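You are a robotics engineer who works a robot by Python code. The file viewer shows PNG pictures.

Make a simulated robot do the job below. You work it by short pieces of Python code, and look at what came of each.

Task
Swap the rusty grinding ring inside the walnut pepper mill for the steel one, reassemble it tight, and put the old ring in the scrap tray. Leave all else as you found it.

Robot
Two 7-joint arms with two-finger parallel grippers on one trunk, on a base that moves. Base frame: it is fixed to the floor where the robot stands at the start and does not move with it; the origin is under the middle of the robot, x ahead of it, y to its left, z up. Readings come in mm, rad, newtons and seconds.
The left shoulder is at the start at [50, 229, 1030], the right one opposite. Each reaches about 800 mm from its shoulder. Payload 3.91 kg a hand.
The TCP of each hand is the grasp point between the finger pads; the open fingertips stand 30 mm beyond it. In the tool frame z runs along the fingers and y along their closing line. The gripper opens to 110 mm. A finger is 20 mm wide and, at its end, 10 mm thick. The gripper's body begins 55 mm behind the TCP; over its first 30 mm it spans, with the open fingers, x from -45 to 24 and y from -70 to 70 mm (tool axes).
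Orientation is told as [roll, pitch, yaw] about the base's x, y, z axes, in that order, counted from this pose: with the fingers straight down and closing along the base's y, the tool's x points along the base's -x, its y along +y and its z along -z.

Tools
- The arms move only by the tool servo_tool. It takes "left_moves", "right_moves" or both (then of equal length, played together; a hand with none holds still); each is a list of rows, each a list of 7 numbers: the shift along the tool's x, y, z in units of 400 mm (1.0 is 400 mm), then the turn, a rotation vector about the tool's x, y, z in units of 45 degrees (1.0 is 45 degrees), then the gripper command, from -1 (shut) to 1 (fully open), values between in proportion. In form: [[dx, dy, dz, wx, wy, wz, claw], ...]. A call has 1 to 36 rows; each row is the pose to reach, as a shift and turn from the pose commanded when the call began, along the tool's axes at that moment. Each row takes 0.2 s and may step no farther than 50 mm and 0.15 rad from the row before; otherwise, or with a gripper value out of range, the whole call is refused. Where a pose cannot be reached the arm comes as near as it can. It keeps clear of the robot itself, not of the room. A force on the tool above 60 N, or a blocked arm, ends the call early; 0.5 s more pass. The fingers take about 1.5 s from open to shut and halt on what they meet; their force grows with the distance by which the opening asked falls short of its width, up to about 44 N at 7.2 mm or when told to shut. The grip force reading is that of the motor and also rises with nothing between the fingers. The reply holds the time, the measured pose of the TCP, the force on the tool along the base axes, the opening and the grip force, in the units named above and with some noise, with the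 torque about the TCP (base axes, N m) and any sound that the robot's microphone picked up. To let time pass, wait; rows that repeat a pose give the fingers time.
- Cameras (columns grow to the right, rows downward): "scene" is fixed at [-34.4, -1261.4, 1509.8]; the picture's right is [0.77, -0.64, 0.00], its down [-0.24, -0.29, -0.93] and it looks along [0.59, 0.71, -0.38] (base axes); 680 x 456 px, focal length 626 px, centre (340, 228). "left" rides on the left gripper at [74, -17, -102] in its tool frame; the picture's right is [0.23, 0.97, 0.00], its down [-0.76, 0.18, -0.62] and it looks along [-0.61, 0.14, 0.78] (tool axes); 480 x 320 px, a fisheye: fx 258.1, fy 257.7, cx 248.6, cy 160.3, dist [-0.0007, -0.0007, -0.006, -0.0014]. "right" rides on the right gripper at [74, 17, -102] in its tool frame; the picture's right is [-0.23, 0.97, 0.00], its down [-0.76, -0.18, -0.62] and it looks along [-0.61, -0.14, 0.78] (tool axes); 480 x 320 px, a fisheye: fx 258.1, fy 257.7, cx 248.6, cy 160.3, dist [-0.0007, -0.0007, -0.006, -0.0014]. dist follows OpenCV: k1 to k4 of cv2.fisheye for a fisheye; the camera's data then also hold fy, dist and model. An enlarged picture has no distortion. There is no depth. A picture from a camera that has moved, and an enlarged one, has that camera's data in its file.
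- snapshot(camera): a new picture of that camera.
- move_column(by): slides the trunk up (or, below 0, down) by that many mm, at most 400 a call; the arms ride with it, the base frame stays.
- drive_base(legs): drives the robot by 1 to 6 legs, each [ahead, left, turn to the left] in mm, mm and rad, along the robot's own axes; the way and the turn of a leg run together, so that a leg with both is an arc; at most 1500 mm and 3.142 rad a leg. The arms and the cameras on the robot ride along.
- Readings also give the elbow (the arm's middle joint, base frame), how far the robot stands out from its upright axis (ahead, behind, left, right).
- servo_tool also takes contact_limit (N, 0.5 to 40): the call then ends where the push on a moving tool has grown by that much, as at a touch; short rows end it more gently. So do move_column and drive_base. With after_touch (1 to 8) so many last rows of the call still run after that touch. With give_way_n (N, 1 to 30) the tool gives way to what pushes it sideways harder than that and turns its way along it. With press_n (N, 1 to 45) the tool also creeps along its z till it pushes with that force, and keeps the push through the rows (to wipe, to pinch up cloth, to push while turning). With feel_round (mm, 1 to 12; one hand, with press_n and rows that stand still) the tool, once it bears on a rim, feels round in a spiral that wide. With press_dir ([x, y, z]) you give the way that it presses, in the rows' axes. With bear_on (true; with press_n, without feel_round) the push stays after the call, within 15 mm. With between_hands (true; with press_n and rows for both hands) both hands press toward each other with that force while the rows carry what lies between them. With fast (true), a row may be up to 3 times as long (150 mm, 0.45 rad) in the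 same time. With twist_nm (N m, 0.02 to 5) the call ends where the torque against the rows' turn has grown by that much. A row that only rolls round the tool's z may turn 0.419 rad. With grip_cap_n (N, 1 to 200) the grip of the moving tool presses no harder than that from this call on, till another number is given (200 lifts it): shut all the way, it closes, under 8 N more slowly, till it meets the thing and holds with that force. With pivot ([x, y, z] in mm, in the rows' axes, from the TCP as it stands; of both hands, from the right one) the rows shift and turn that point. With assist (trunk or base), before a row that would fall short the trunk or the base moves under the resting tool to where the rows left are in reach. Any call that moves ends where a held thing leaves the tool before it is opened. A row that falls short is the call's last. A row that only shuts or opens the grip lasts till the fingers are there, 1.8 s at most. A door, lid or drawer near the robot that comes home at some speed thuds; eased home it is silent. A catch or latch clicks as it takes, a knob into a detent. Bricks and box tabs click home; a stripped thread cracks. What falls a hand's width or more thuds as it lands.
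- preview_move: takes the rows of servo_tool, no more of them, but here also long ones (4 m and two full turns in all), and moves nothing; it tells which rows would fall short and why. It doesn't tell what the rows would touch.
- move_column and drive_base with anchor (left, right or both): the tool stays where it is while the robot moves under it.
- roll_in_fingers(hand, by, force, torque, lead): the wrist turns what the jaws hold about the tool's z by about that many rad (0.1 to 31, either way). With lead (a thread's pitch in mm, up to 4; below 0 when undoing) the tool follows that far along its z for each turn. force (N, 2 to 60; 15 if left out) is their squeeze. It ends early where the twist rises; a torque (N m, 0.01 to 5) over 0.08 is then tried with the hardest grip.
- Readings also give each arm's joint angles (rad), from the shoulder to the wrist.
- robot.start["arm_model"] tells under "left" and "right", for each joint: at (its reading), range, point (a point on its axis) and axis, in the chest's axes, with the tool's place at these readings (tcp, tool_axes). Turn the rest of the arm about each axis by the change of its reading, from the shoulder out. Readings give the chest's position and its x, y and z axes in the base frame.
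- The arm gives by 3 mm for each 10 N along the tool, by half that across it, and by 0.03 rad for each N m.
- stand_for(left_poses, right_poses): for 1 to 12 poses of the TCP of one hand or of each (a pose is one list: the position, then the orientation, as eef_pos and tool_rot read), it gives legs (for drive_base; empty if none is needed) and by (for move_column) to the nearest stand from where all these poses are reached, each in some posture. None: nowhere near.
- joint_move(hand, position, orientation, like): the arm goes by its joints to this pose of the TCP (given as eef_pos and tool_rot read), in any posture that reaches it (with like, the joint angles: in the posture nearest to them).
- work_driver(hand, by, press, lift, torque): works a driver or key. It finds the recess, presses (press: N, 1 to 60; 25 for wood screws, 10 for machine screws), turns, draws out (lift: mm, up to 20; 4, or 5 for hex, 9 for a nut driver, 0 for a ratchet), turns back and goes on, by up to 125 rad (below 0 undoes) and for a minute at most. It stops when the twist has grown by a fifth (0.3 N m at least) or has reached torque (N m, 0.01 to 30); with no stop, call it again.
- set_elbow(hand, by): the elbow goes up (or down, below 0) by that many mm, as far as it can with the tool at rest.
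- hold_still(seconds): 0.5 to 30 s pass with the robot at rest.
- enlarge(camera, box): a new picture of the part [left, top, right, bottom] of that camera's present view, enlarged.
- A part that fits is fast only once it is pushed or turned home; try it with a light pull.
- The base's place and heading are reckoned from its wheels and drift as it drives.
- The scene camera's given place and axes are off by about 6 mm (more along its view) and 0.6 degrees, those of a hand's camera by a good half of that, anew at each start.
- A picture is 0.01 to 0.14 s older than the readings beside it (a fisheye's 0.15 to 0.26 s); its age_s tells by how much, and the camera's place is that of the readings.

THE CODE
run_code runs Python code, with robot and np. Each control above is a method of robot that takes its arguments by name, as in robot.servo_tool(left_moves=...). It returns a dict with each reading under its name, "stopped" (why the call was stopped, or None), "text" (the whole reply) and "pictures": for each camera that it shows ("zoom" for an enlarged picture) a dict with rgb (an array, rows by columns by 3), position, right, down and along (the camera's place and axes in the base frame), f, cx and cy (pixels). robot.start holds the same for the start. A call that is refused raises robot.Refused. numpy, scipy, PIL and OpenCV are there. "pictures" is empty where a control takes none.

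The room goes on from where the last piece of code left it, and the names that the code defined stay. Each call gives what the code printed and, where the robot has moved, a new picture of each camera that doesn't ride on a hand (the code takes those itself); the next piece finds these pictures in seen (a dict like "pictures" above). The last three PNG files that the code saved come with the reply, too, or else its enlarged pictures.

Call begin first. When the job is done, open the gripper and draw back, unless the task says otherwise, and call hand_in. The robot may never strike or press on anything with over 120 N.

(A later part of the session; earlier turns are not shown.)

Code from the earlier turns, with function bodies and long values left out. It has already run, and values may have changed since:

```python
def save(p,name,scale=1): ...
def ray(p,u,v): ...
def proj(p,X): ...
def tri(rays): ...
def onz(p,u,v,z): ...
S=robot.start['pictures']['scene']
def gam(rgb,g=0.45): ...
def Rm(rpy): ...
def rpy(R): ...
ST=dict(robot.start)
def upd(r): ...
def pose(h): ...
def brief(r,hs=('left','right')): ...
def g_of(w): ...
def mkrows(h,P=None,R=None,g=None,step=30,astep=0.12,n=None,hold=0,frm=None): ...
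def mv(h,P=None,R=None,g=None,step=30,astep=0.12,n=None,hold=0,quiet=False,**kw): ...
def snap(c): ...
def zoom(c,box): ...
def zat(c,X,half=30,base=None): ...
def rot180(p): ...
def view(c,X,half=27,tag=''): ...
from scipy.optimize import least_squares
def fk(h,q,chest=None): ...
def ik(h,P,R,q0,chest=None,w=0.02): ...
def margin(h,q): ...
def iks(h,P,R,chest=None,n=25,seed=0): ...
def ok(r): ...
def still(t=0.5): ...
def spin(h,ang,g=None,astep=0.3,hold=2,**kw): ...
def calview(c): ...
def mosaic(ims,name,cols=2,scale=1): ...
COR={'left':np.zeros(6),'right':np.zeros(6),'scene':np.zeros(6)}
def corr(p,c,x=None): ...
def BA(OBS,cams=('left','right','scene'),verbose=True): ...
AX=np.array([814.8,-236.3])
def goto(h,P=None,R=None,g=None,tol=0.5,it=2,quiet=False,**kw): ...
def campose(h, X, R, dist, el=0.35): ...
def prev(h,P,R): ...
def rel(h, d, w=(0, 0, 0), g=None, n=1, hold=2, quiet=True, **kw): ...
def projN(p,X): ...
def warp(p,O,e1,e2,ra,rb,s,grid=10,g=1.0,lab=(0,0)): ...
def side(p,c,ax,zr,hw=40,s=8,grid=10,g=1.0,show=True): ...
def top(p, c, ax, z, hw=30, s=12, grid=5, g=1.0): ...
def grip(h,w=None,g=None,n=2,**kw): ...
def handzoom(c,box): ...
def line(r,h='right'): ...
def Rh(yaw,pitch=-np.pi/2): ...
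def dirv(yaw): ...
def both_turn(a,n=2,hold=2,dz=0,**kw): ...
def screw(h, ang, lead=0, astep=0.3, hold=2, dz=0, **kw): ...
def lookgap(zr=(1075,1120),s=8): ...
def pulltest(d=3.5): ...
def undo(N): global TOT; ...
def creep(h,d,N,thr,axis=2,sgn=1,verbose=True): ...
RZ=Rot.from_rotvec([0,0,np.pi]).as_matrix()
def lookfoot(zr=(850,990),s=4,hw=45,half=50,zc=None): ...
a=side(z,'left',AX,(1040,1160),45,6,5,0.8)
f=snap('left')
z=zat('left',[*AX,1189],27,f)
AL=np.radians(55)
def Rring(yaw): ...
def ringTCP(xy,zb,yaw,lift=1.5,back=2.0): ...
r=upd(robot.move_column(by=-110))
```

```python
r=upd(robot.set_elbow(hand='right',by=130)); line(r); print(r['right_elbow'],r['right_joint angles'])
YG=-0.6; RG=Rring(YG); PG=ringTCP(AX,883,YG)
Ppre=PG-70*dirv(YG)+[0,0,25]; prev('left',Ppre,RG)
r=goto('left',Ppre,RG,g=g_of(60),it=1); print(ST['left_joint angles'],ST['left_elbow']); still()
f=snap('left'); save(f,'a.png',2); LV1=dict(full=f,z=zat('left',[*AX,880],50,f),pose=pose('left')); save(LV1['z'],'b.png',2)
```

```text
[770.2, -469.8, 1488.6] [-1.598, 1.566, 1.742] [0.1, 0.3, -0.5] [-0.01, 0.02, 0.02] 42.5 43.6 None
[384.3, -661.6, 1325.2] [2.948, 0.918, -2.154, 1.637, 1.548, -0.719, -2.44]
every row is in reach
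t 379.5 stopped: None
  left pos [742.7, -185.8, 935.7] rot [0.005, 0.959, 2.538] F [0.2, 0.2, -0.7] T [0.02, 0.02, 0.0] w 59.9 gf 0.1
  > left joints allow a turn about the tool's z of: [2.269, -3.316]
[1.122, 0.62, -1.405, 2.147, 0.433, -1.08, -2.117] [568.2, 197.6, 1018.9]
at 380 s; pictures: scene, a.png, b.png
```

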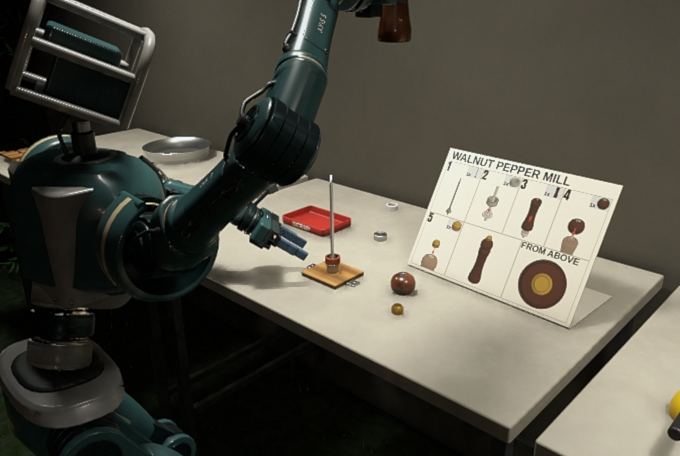

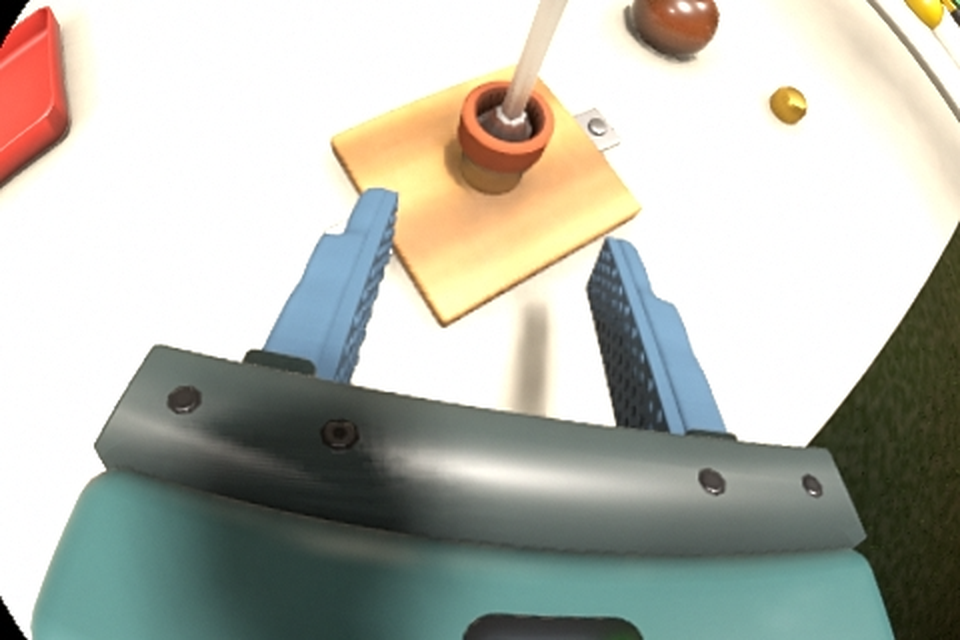

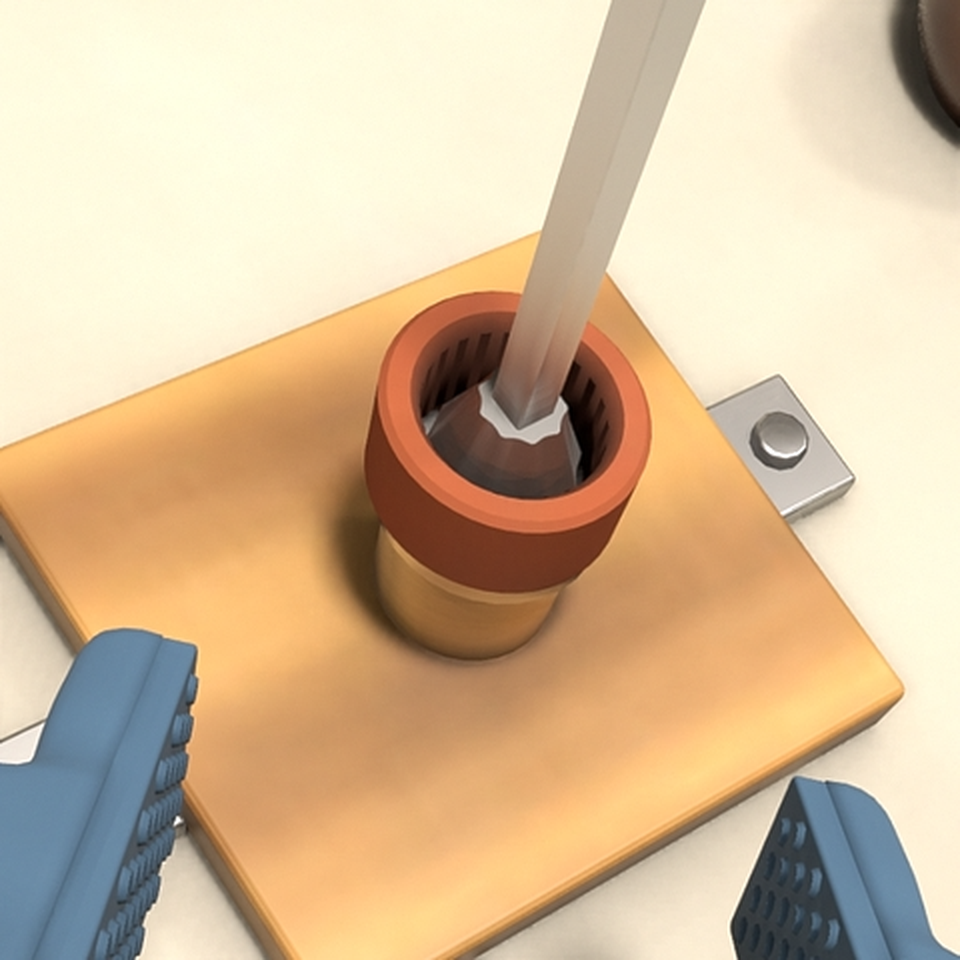

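```python
z=LV1['z']; P,R=LV1['pose']; w=ST['left_gripper_width']/2
obs=[((10,-1,30),(197/2,645/2)),((10,1,30),(797/2,777/2)),((-10,1,30),(731/2,925/2))]
def f(x):
    c=corr(z,'left',np.r_[x[:3],x[3:6]/1000]); e=[]
    for t,uv in obs: e+=list((proj(c,P+R@np.array([t[0]*(1+x[7]/10),t[1]*(w+x[6]),t[2]]))-uv)/1.0)
    return np.r_[e,x[:3]/3,x[3:6]/5,x[6]/1,x[7]/0.5]
print(f(np.zeros(8)))
s=least_squares(f,np.zeros(8)); print(s.x,f(s.x))
COR['left']=np.r_[s.x[:3],s.x[3:6]/1000]
save(top(z,'left',AX,898.5,30,14,5),'a.png')
zs=zoom('scene',[331-57,230,331+57,306]); save(side(zs,'scene',AX,(830,920),60,8,5),'b.png')
```

```text
[ -6.41   8.99 -10.2    6.27  -9.4   10.42   0.     0.     0.     0.
   0.     0.     0.     0.  ]
[-1.69  1.72  0.02 -1.45  0.4  -2.36  0.43 -0.45] [-0.    0.13 -0.64 -0.61  0.65  0.55 -0.56  0.57  0.01 -0.29  0.08 -0.47
  0.43 -0.89]
scene picture right = [ 0.77 -0.64  0.  ] cam [  -34.4 -1261.4  1509.8]
at 380 s; pictures: a.png, b.png
```

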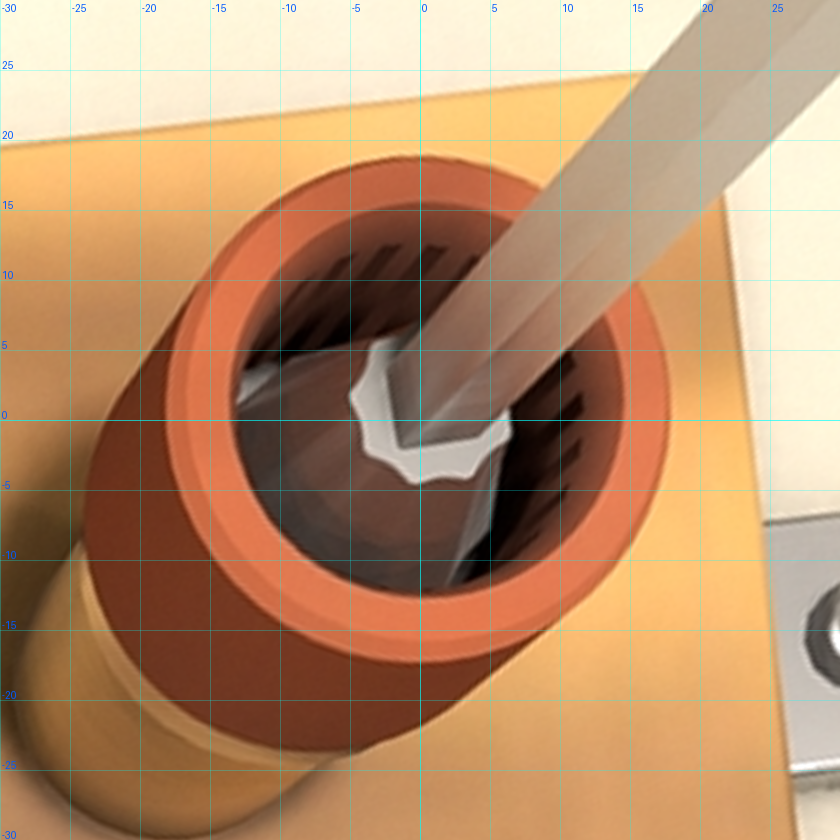

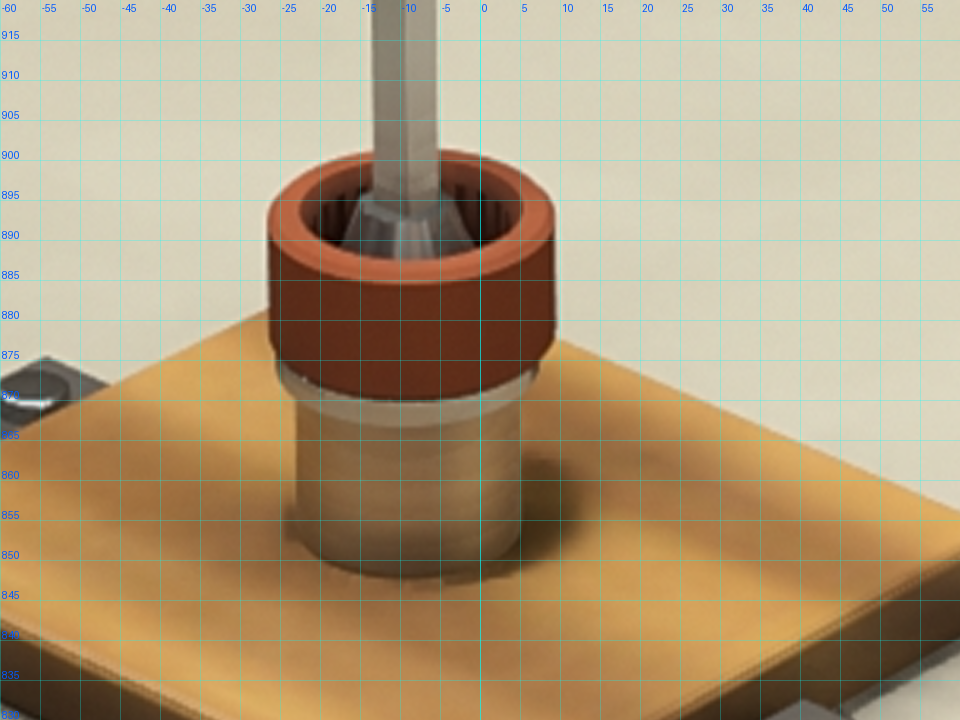

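```python
n=np.r_[AX-S['position'][:2],0]; n/=np.linalg.norm(n); e1=np.cross(n,[0,0,1.])
pairs=[(np.r_[AX,1105.7],np.r_[AX,1100.3]-11.4*e1),(np.r_[815.2,-236.5,899],np.r_[AX,894.5]-9.3*e1)]
def f(x):
    c=corr(S,'scene',np.r_[x[:3],x[3:]/1000])
    return np.concatenate([(proj(c,a)-proj(S,b))*10 for a,b in pairs]+[x[:3]/6,x[3:]/10])
s=least_squares(f,np.zeros(6)); print(s.x); COR['scene']=np.r_[s.x[:3],s.x[3:]/1000]
def sceneside(xy,zr,hw=60,s=8,g=1.0):
    uv=proj(corr(S,'scene'),[*xy,(zr[0]+zr[1])/2]); hh=max(38,(zr[1]-zr[0])*0.22)
    zs=zoom('scene',[uv[0]-hh*1.5,uv[1]-hh,uv[0]+hh*1.5,uv[1]+hh]); return side(zs,'scene',xy,zr,hw,s,5,g,show=False)
PG=ringTCP([815.6,-236.5],883,YG)
r=goto('left',PG-30*dirv(YG)+[0,0,3],RG,it=0,step=12); assert ok(r)
r=mv('left',PG,RG,step=5,hold=2,contact_limit=4); still(); line(ST,'left'); print(PG)
z=zat('left',[*AX,895],50); save(z,'a.png',1.6); save(sceneside(AX,(850,940)),'b.png')
```

```text
[ 2.49 -2.84 -7.16  1.06  5.46 10.7 ]
t 381.3 stopped: None
  left pos [774.2, -208.9, 913.1] rot [0.006, 0.959, 2.549] F [0.3, -0.5, 1.1] T [0.01, 0.0, 0.01] w 59.9 gf 0.2
  > left joints allow a turn about the tool's z of: [2.269, -3.142]
t 383.3 stopped: None
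  left pos [803.2, -228.8, 908.5] rot [0.006, 0.959, 2.549] F [0.0, -0.8, -0.7] T [0.0, 0.01, -0.03] w 59.9 gf 0.0
  > left joints allow a turn about the tool's z of: [2.269, -2.967]
[803.1, -228.8, 908.5] [0.006, 0.959, 2.551] [0.9, -0.1, 0.1] [-0.03, 0.02, 0.01] 59.9 0.2 None
[ 801.7  -226.99  909.9 ]
at 384 s; pictures: scene, a.png, b.png
```

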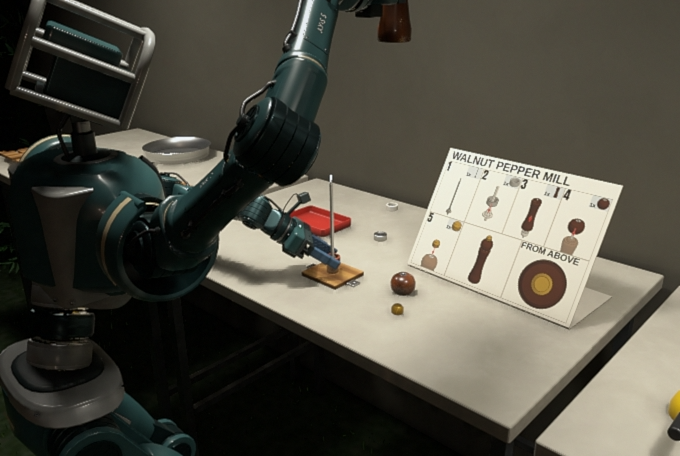

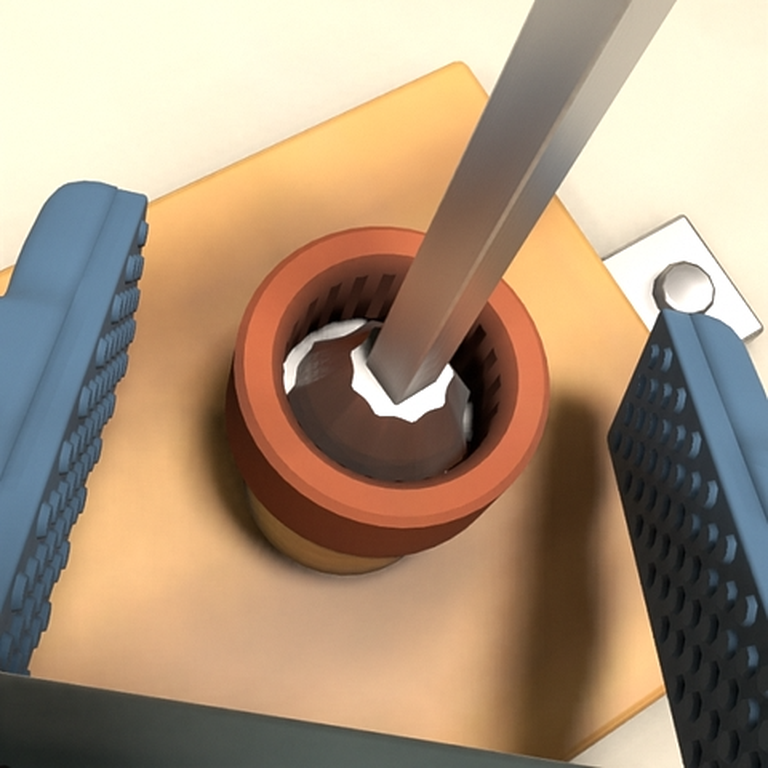

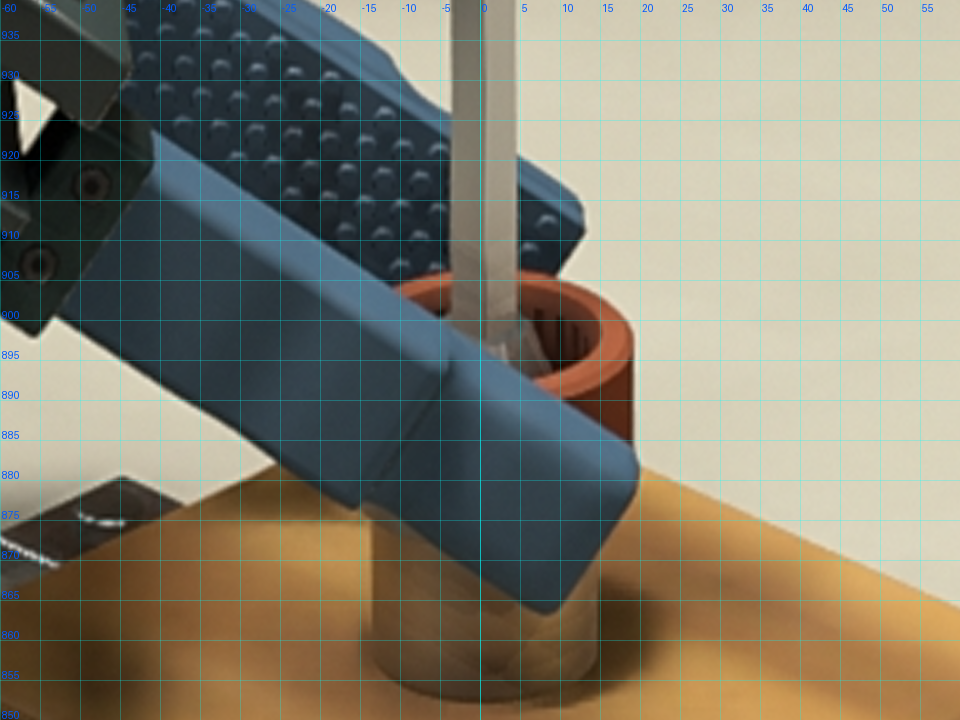

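```python
r=rel('left',[-0.5,0.4,1.8]); line(r,'left')
grip('left',42)
r=grip('left',g=-1,n=4); line(r,'left'); print(r['left_mean force'])
RINGPOSE=pose('left'); rusty_in_hand=zat('left',[*AX,895],50); uvR=proj(snap('left'),[*AX,895])
ims=[sceneside(AX,(850,950),50,5)]
for k in range(2):
    r=rel('left',[0,0,10],n=8,hold=4); line(r,'left'); print(r['left_mean force'])
    ims.append(sceneside(AX,(850,950),50,5))
    if r['left_mean force'][2]<-2.5: break
mosaic(ims,'a.png',3,0.8); save(zoom('left',[uvR[0]-75,uvR[1]-50,uvR[0]+75,uvR[1]+50]),'b.png',1.5)
```

```text
[802.8, -229.1, 909.5] [0.006, 0.959, 2.551] [-0.1, 0.7, 0.4] [0.03, 0.0, -0.01] 59.9 0.1 None
[802.1, -227.4, 910.8] [-0.009, 0.961, 2.535] [-0.4, 0.1, 1.0] [0.02, -0.01, -0.01] 34.4 43.6 None
[0.22, -0.04, 0.38]
[804.2, -228.5, 921.0] [-0.009, 0.959, 2.537] [-0.7, -0.1, -0.7] [0.03, 0.01, 0.0] 34.4 44.1 None
[0.03, 0.26, -0.28]
[802.3, -227.8, 929.5] [-0.009, 0.959, 2.537] [1.0, 0.0, 0.0] [0.03, 0.0, -0.01] 34.4 43.9 None
[0.21, -0.13, -0.64]
at 392 s; pictures: scene, a.png, b.png
```

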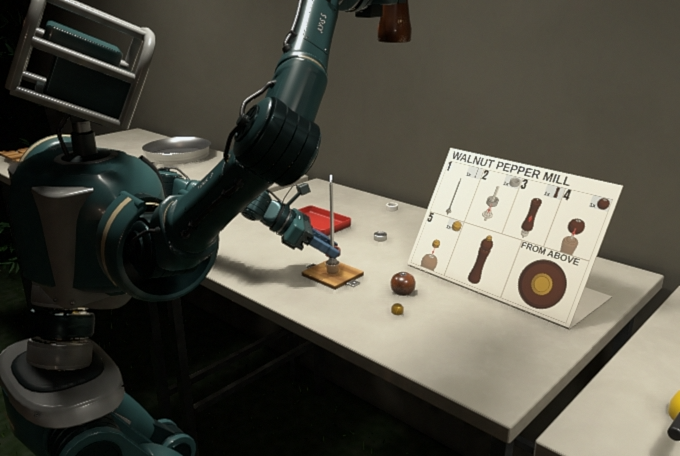

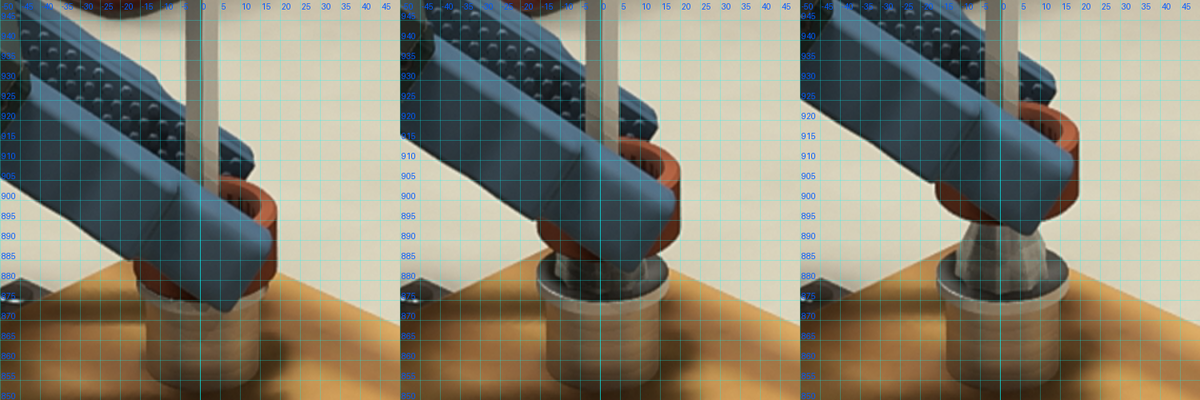

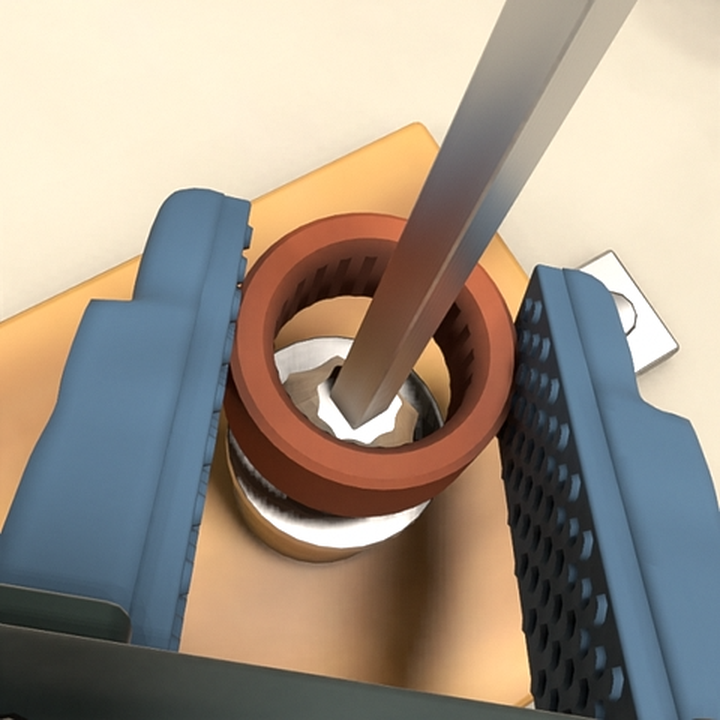

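```python
p,R=pose('left'); prev('left',p+[0,0,230],R)
for k in range(7):
    r=rel('left',[0,0,32],n=6,hold=3); print(r['left_eef_pos'],r['left_mean force'],r['left_joint angles'])
    if np.linalg.norm(r['left_mean force'])>2.5 or not ok(r): break
    if k==5: zr5=zoom('left',[uvR[0]-75,uvR[1]-50,uvR[0]+75,uvR[1]+50]); pr5=pose('left')
zr6=zoom('left',[uvR[0]-75,uvR[1]-50,uvR[0]+75,uvR[1]+50])
mosaic([zr5,zr6],'a.png'); save(sceneside(AX,(1060,1170),50,6),'b.png')
```

```text
every row is in reach
[802.3, -227.4, 963.7] [0.03, -0.14, -0.62] [1.243, 0.442, -1.386, 1.888, 0.56, -1.054, -2.192]
[803.0, -226.8, 996.2] [0.18, 0.05, -0.36] [1.306, 0.445, -1.354, 1.906, 0.641, -1.096, -2.211]
[803.4, -225.7, 1026.6] [0.21, 0.14, -0.41] [1.367, 0.44, -1.319, 1.906, 0.719, -1.134, -2.232]
[800.9, -225.7, 1058.2] [0.4, 0.13, -0.74] [1.426, 0.429, -1.286, 1.902, 0.792, -1.176, -2.248]
[805.4, -226.6, 1090.0] [0.25, -0.04, -0.56] [1.487, 0.417, -1.25, 1.876, 0.869, -1.211, -2.276]
[804.4, -226.4, 1122.4] [0.12, 0.08, -0.71] [1.55, 0.401, -1.213, 1.85, 0.941, -1.25, -2.3]
[803.6, -227.7, 1156.1] [-0.22, 0.29, -0.47] [1.611, 0.38, -1.176, 1.805, 1.009, -1.286, -2.332]
at 405 s; pictures: scene, a.png, b.png
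```

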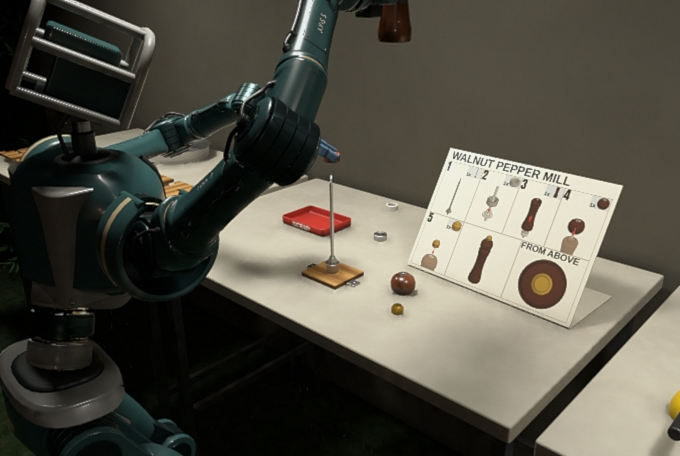

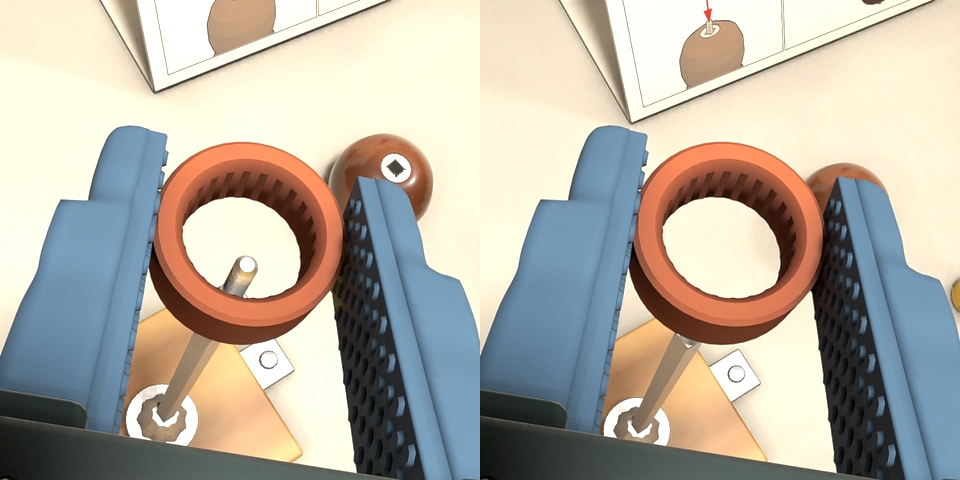

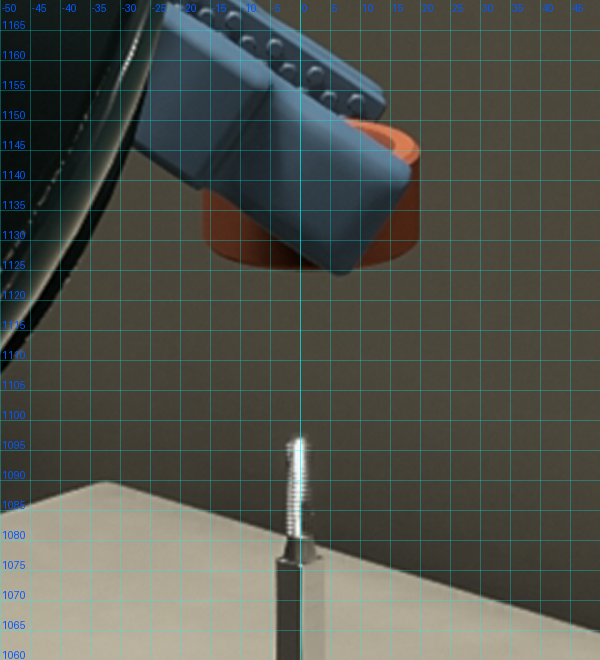

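```python
RINGTOP=pose('left')
r=goto('left',[860,-40,1160],Rring(-0.3),it=0,step=20); assert ok(r)
r=goto('left',[900,40,1020],Rring(0.0),it=0,step=20); assert ok(r); still(); print(ST['left_joint angles'])
f=snap('left'); save(f,'a.png',2); ftray=f
zs=zoom('scene',[317-57,182,317+57,258]); save(zs,'b.png',1.3)
save(top(f,'left',[985,40],870,110,4,10),'c.png')
```

```text
t 407.6 stopped: None
  left pos [858.8, -38.2, 1158.5] rot [0.006, 0.958, 2.844] F [0.2, 0.2, -0.1] T [-0.01, 0.02, -0.01] w 34.4 gf 44.0
  > left joints allow a turn about the tool's z of: [0.698, -6.283]
t 409.9 stopped: None
  left pos [899.8, 38.6, 1018.6] rot [0.004, 0.955, -3.14] F [-0.5, 1.4, -1.0] T [-0.02, 0.01, -0.02] w 34.4 gf 44.0
  > left joints allow a turn about the tool's z of: [1.571, -5.76]
[1.302, 0.843, -1.216, 1.773, 0.667, -1.147, -2.164]
at 410 s; pictures: scene, a.png, b.png, c.png
```

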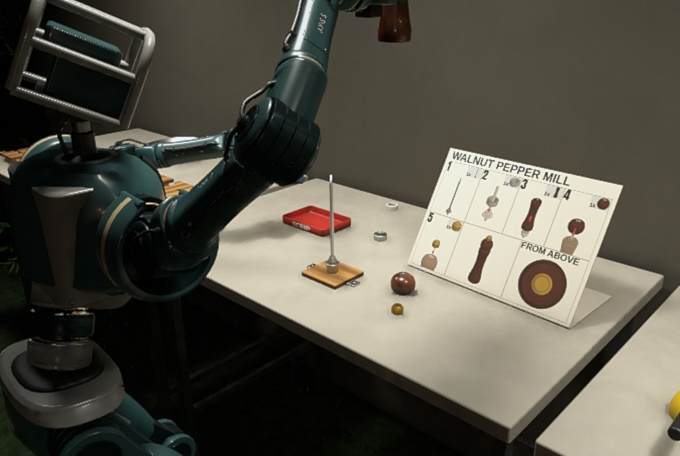

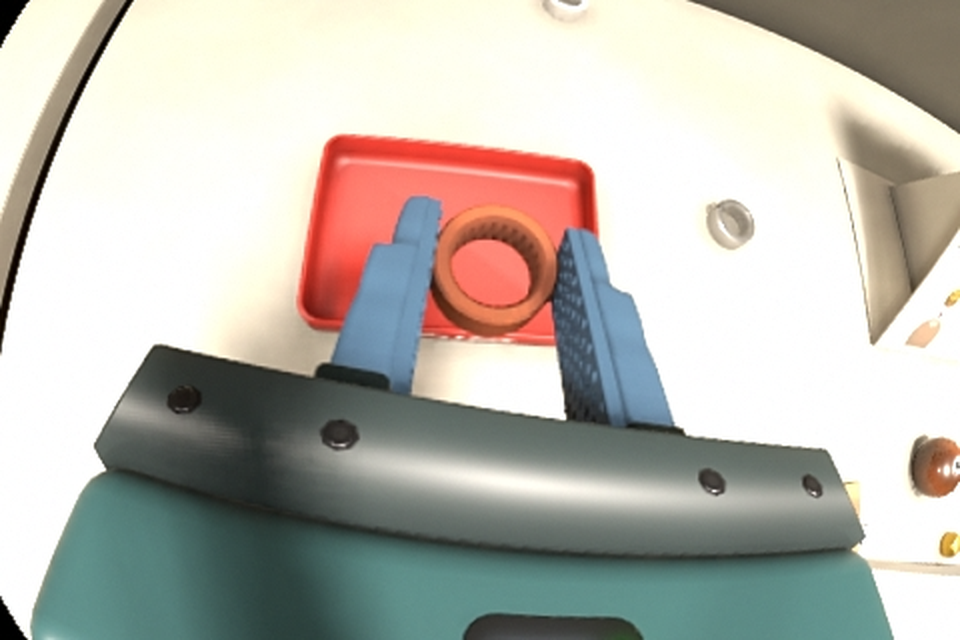

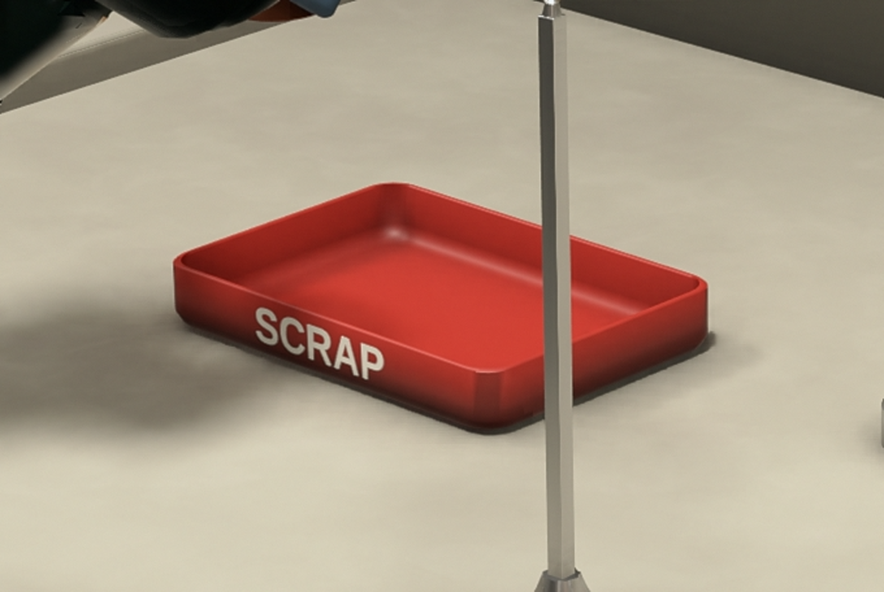

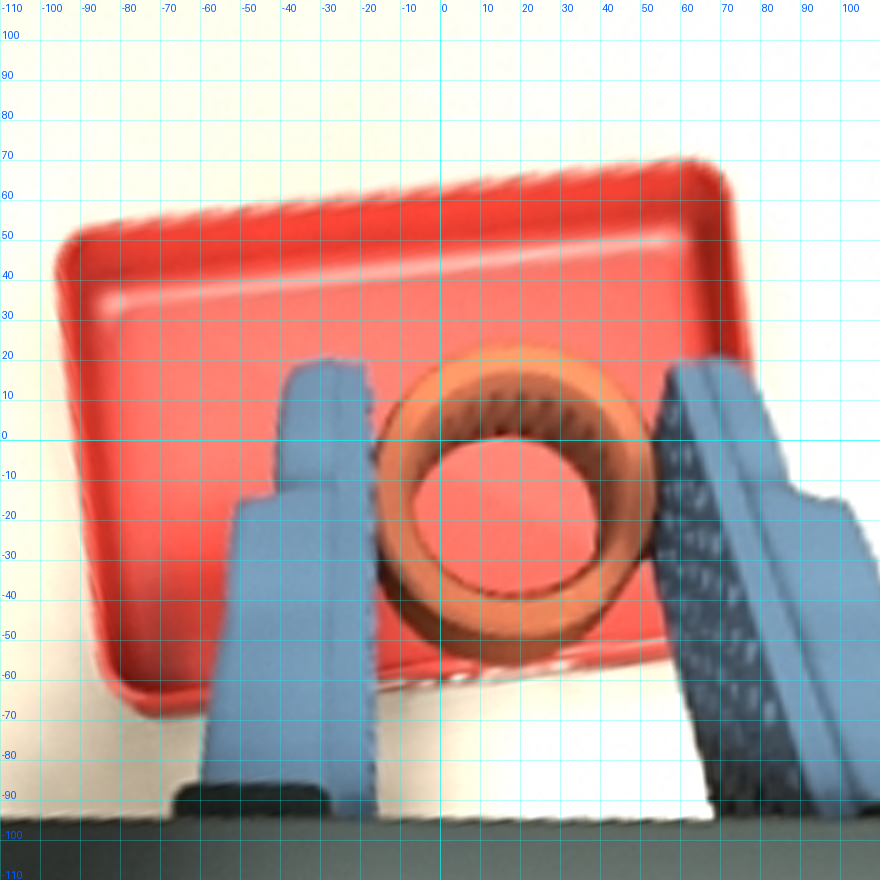

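```python
YT=0.1; RT=Rring(YT); PT=ringTCP([978,45],853,YT); print(PT)
r=goto('left',PT+[0,0,45],RT,it=0,step=20); assert ok(r); print(ST['left_joint angles'],ST['left_elbow'])
r=mv('left',PT+[0,0,6],RT,step=4,hold=2,contact_limit=3); 
hit=creep('left',[0,0,-1.2],12,0.8); print(hit)
zs=zoom('scene',[317-57,182,317+57,258]); save(zs,'b.png',1.3); save(snap('left'),'a.png',1.6)
```

```text
[961.25  43.32 879.9 ]
t 412.1 stopped: None
  left pos [963.8, 44.3, 926.3] rot [-0.012, 0.965, -3.051] F [-0.7, -0.4, -0.5] T [0.04, 0.03, 0.04] w 34.4 gf 44.2
  > left joints allow a turn about the tool's z of: [1.745, -5.236]
[1.189, 0.658, -1.276, 1.415, 0.463, -0.969, -2.082] [565.5, 207.5, 1038.8]
t 414.9 stopped: None
  left pos [960.3, 42.4, 885.4] rot [0.002, 0.958, -3.043] F [-0.1, 0.2, -1.1] T [-0.02, 0.02, -0.02] w 34.4 gf 44.1
  > left joints allow a turn about the tool's z of: [1.92, -5.061]
[960.8, 42.5, 884.9] [-0.07  0.15 -0.62] [0.0, 0.02, 0.03] 34.4
[961.7, 43.7, 882.0] [ 0.04  0.01 -0.64] [0.01, 0.0, 0.03] 34.4
[960.4, 42.2, 881.5] [ 0.    0.27 -0.58] [0.0, 0.0, 0.02] 34.4
[961.3, 43.0, 880.1] [0.07 0.   0.18] [0.03, -0.02, 0.01] 34.4
[961.2, 43.0, 880.1] [0.17 0.34 0.6 ] [0.0, -0.04, -0.02] 34.4
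[961.2, 42.9, 880.0] [-0.15  0.13  2.29] [0.08, -0.01, -0.03] 34.4
True
at 420 s; pictures: scene, b.png, a.png
```

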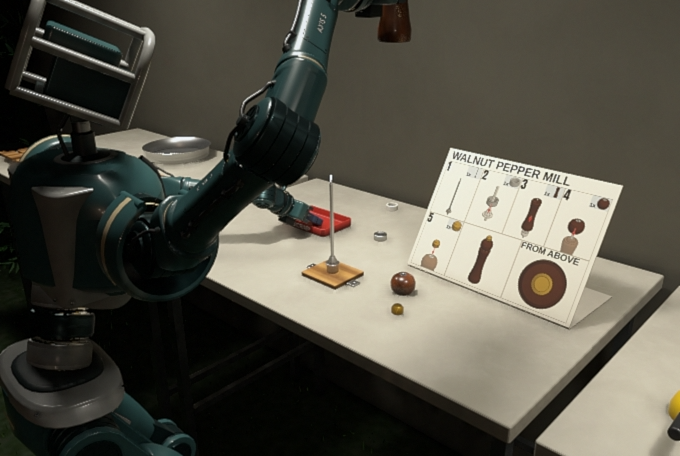

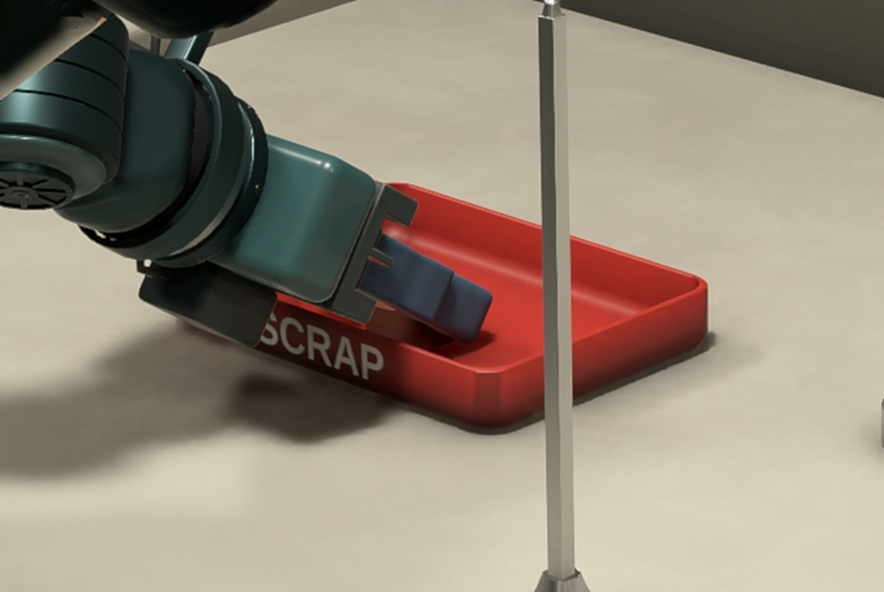

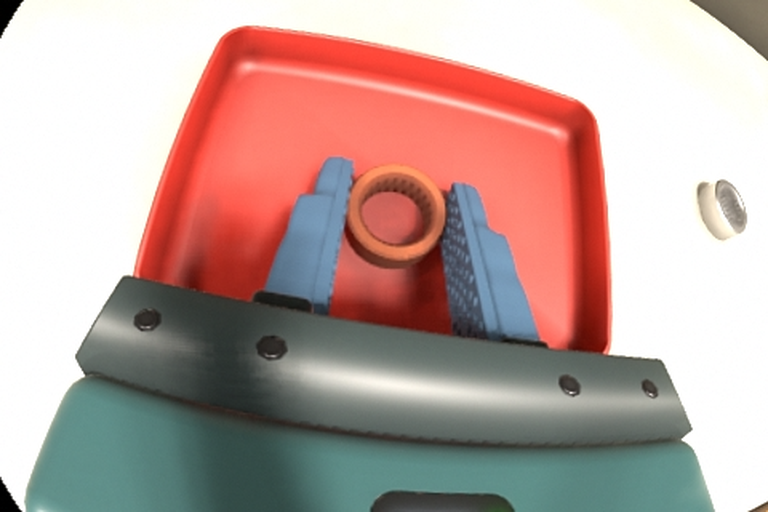

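```python
rel('left',[0,0,1.2])
r=grip('left',56); line(r,'left')
r=rel('left',[0,0,70],n=6); line(r,'left')
a=snap('left')
YS=-0.3; RS=Rring(YS); SR=np.array([1047.,-152]); PSt=ringTCP(SR,850,YS)
Ppre=PSt-25*dirv(YS)+[0,0,60]; prev('left',Ppre,RS)
r=goto('left',Ppre,RS,it=0,step=20); assert ok(r); still(); print(ST['left_joint angles'],ST['left_elbow'])
z=zat('left',[*SR,860],30); steel0=z
save(a,'a.png',1.5); save(z,'b.png',1.6); save(top(z,'left',SR,866,30,14,5),'c.png')
```

```text
[960.7, 43.3, 878.9] [0.007, 0.956, -3.038] [0.3, 0.7, 0.9] [0.03, -0.01, 0.02] 55.6 0.0 None
[961.2, 43.6, 949.9] [0.008, 0.954, -3.037] [0.3, -0.7, 0.1] [-0.04, 0.02, 0.0] 55.6 0.1 None
every row is in reach
t 426.3 stopped: None
  left pos [1005.6, -140.1, 937.1] rot [-0.003, 0.966, 2.838] F [-0.5, -0.7, -0.9] T [0.0, 0.0, 0.0] w 55.6 gf 0.0
  > left joints allow a turn about the tool's z of: [1.396, -4.538]
[1.29, 0.255, -1.328, 1.04, 0.702, -0.737, -2.454] [623.6, 93.8, 1050.2]
at 427 s; pictures: scene, a.png, b.png, c.png
```

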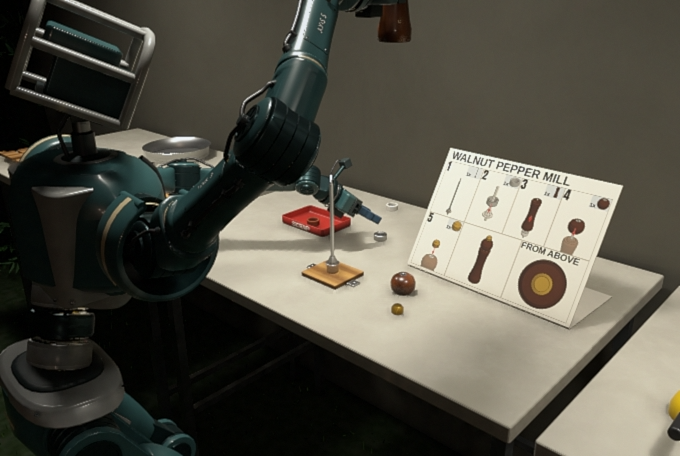

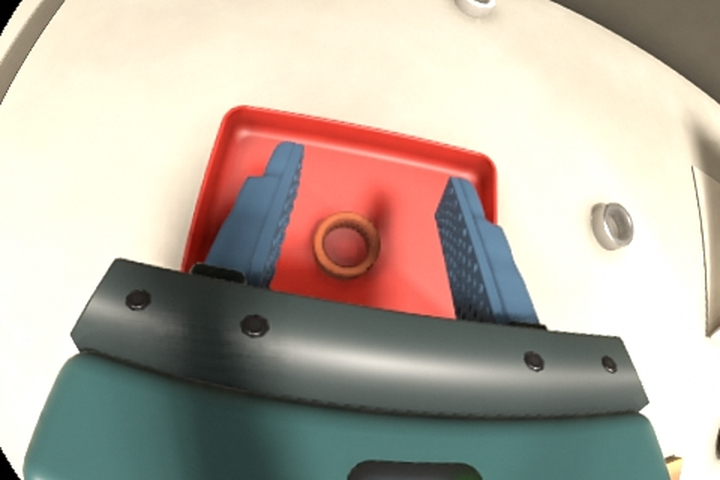

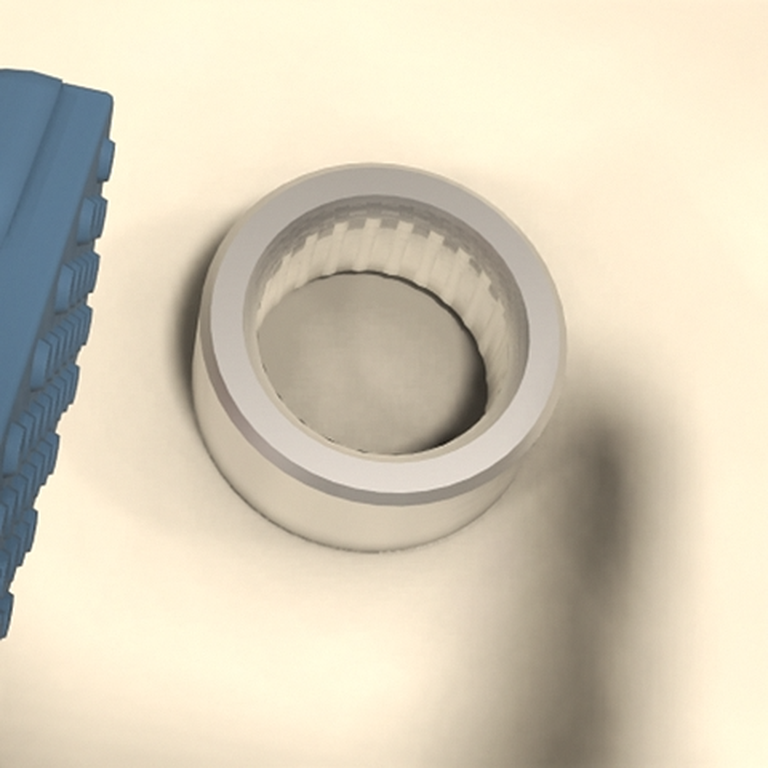

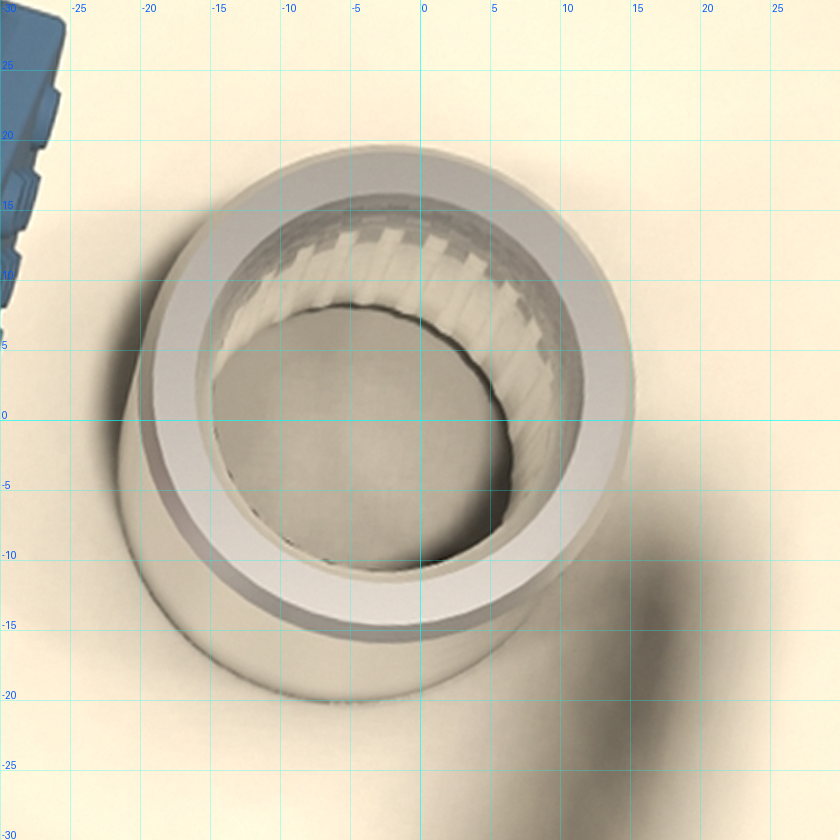

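```python
SR=np.array([1049.8,-150.]); PSt=ringTCP(SR,849,YS,back=3.0); print(PSt)
r=goto('left',PSt+[0,0,25],RS,it=1,step=12); assert ok(r)
r=mv('left',PSt+[0,0,4],RS,step=4,hold=2,contact_limit=3)
hit=creep('left',[0,0,-1.0],9,0.8); print(hit)
r=rel('left',[0,0,2.0],hold=3); line(r,'left'); print(r['left_mean force'])
z=zat('left',[*SR,860],50); save(z,'a.png',1.5); save(top(z,'left',SR,865,40,10,5),'b.png'); save(sceneside(SR,(830,920)),'c.png')
```

```text
[1034.67 -145.32  875.9 ]
t 428.7 stopped: None
  left pos [1034.1, -145.3, 901.0] rot [-0.006, 0.954, 2.836] F [0.7, 0.5, -0.2] T [-0.04, -0.03, -0.02] w 55.6 gf 0.1
  > left joints allow a turn about the tool's z of: [0.524, -5.934]
t 430.6 stopped: None
  left pos [1034.1, -145.0, 878.8] rot [0.013, 0.961, 2.85] F [0.5, -0.5, 0.5] T [0.01, -0.02, -0.01] w 55.6 gf 0.0
  > left joints allow a turn about the tool's z of: [0.524, -5.934]
[1034.5, -145.9, 877.5] [0.14 0.15 0.25] [0.0, 0.0, -0.02] 55.6
[1035.0, -145.6, 875.9] [0.18 0.   0.06] [0.02, -0.06, 0.04] 55.6
[1034.8, -147.0, 875.2] [0.16 0.43 0.99] [0.04, -0.04, 0.04] 55.6
True
[1035.9, -144.4, 877.3] [0.013, 0.961, 2.851] [0.6, -0.8, -0.3] [0.01, 0.02, -0.01] 55.6 0.1 None
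[0.06, 0.02, 0.01]
at 434 s; pictures: scene, a.png, b.png, c.png
```

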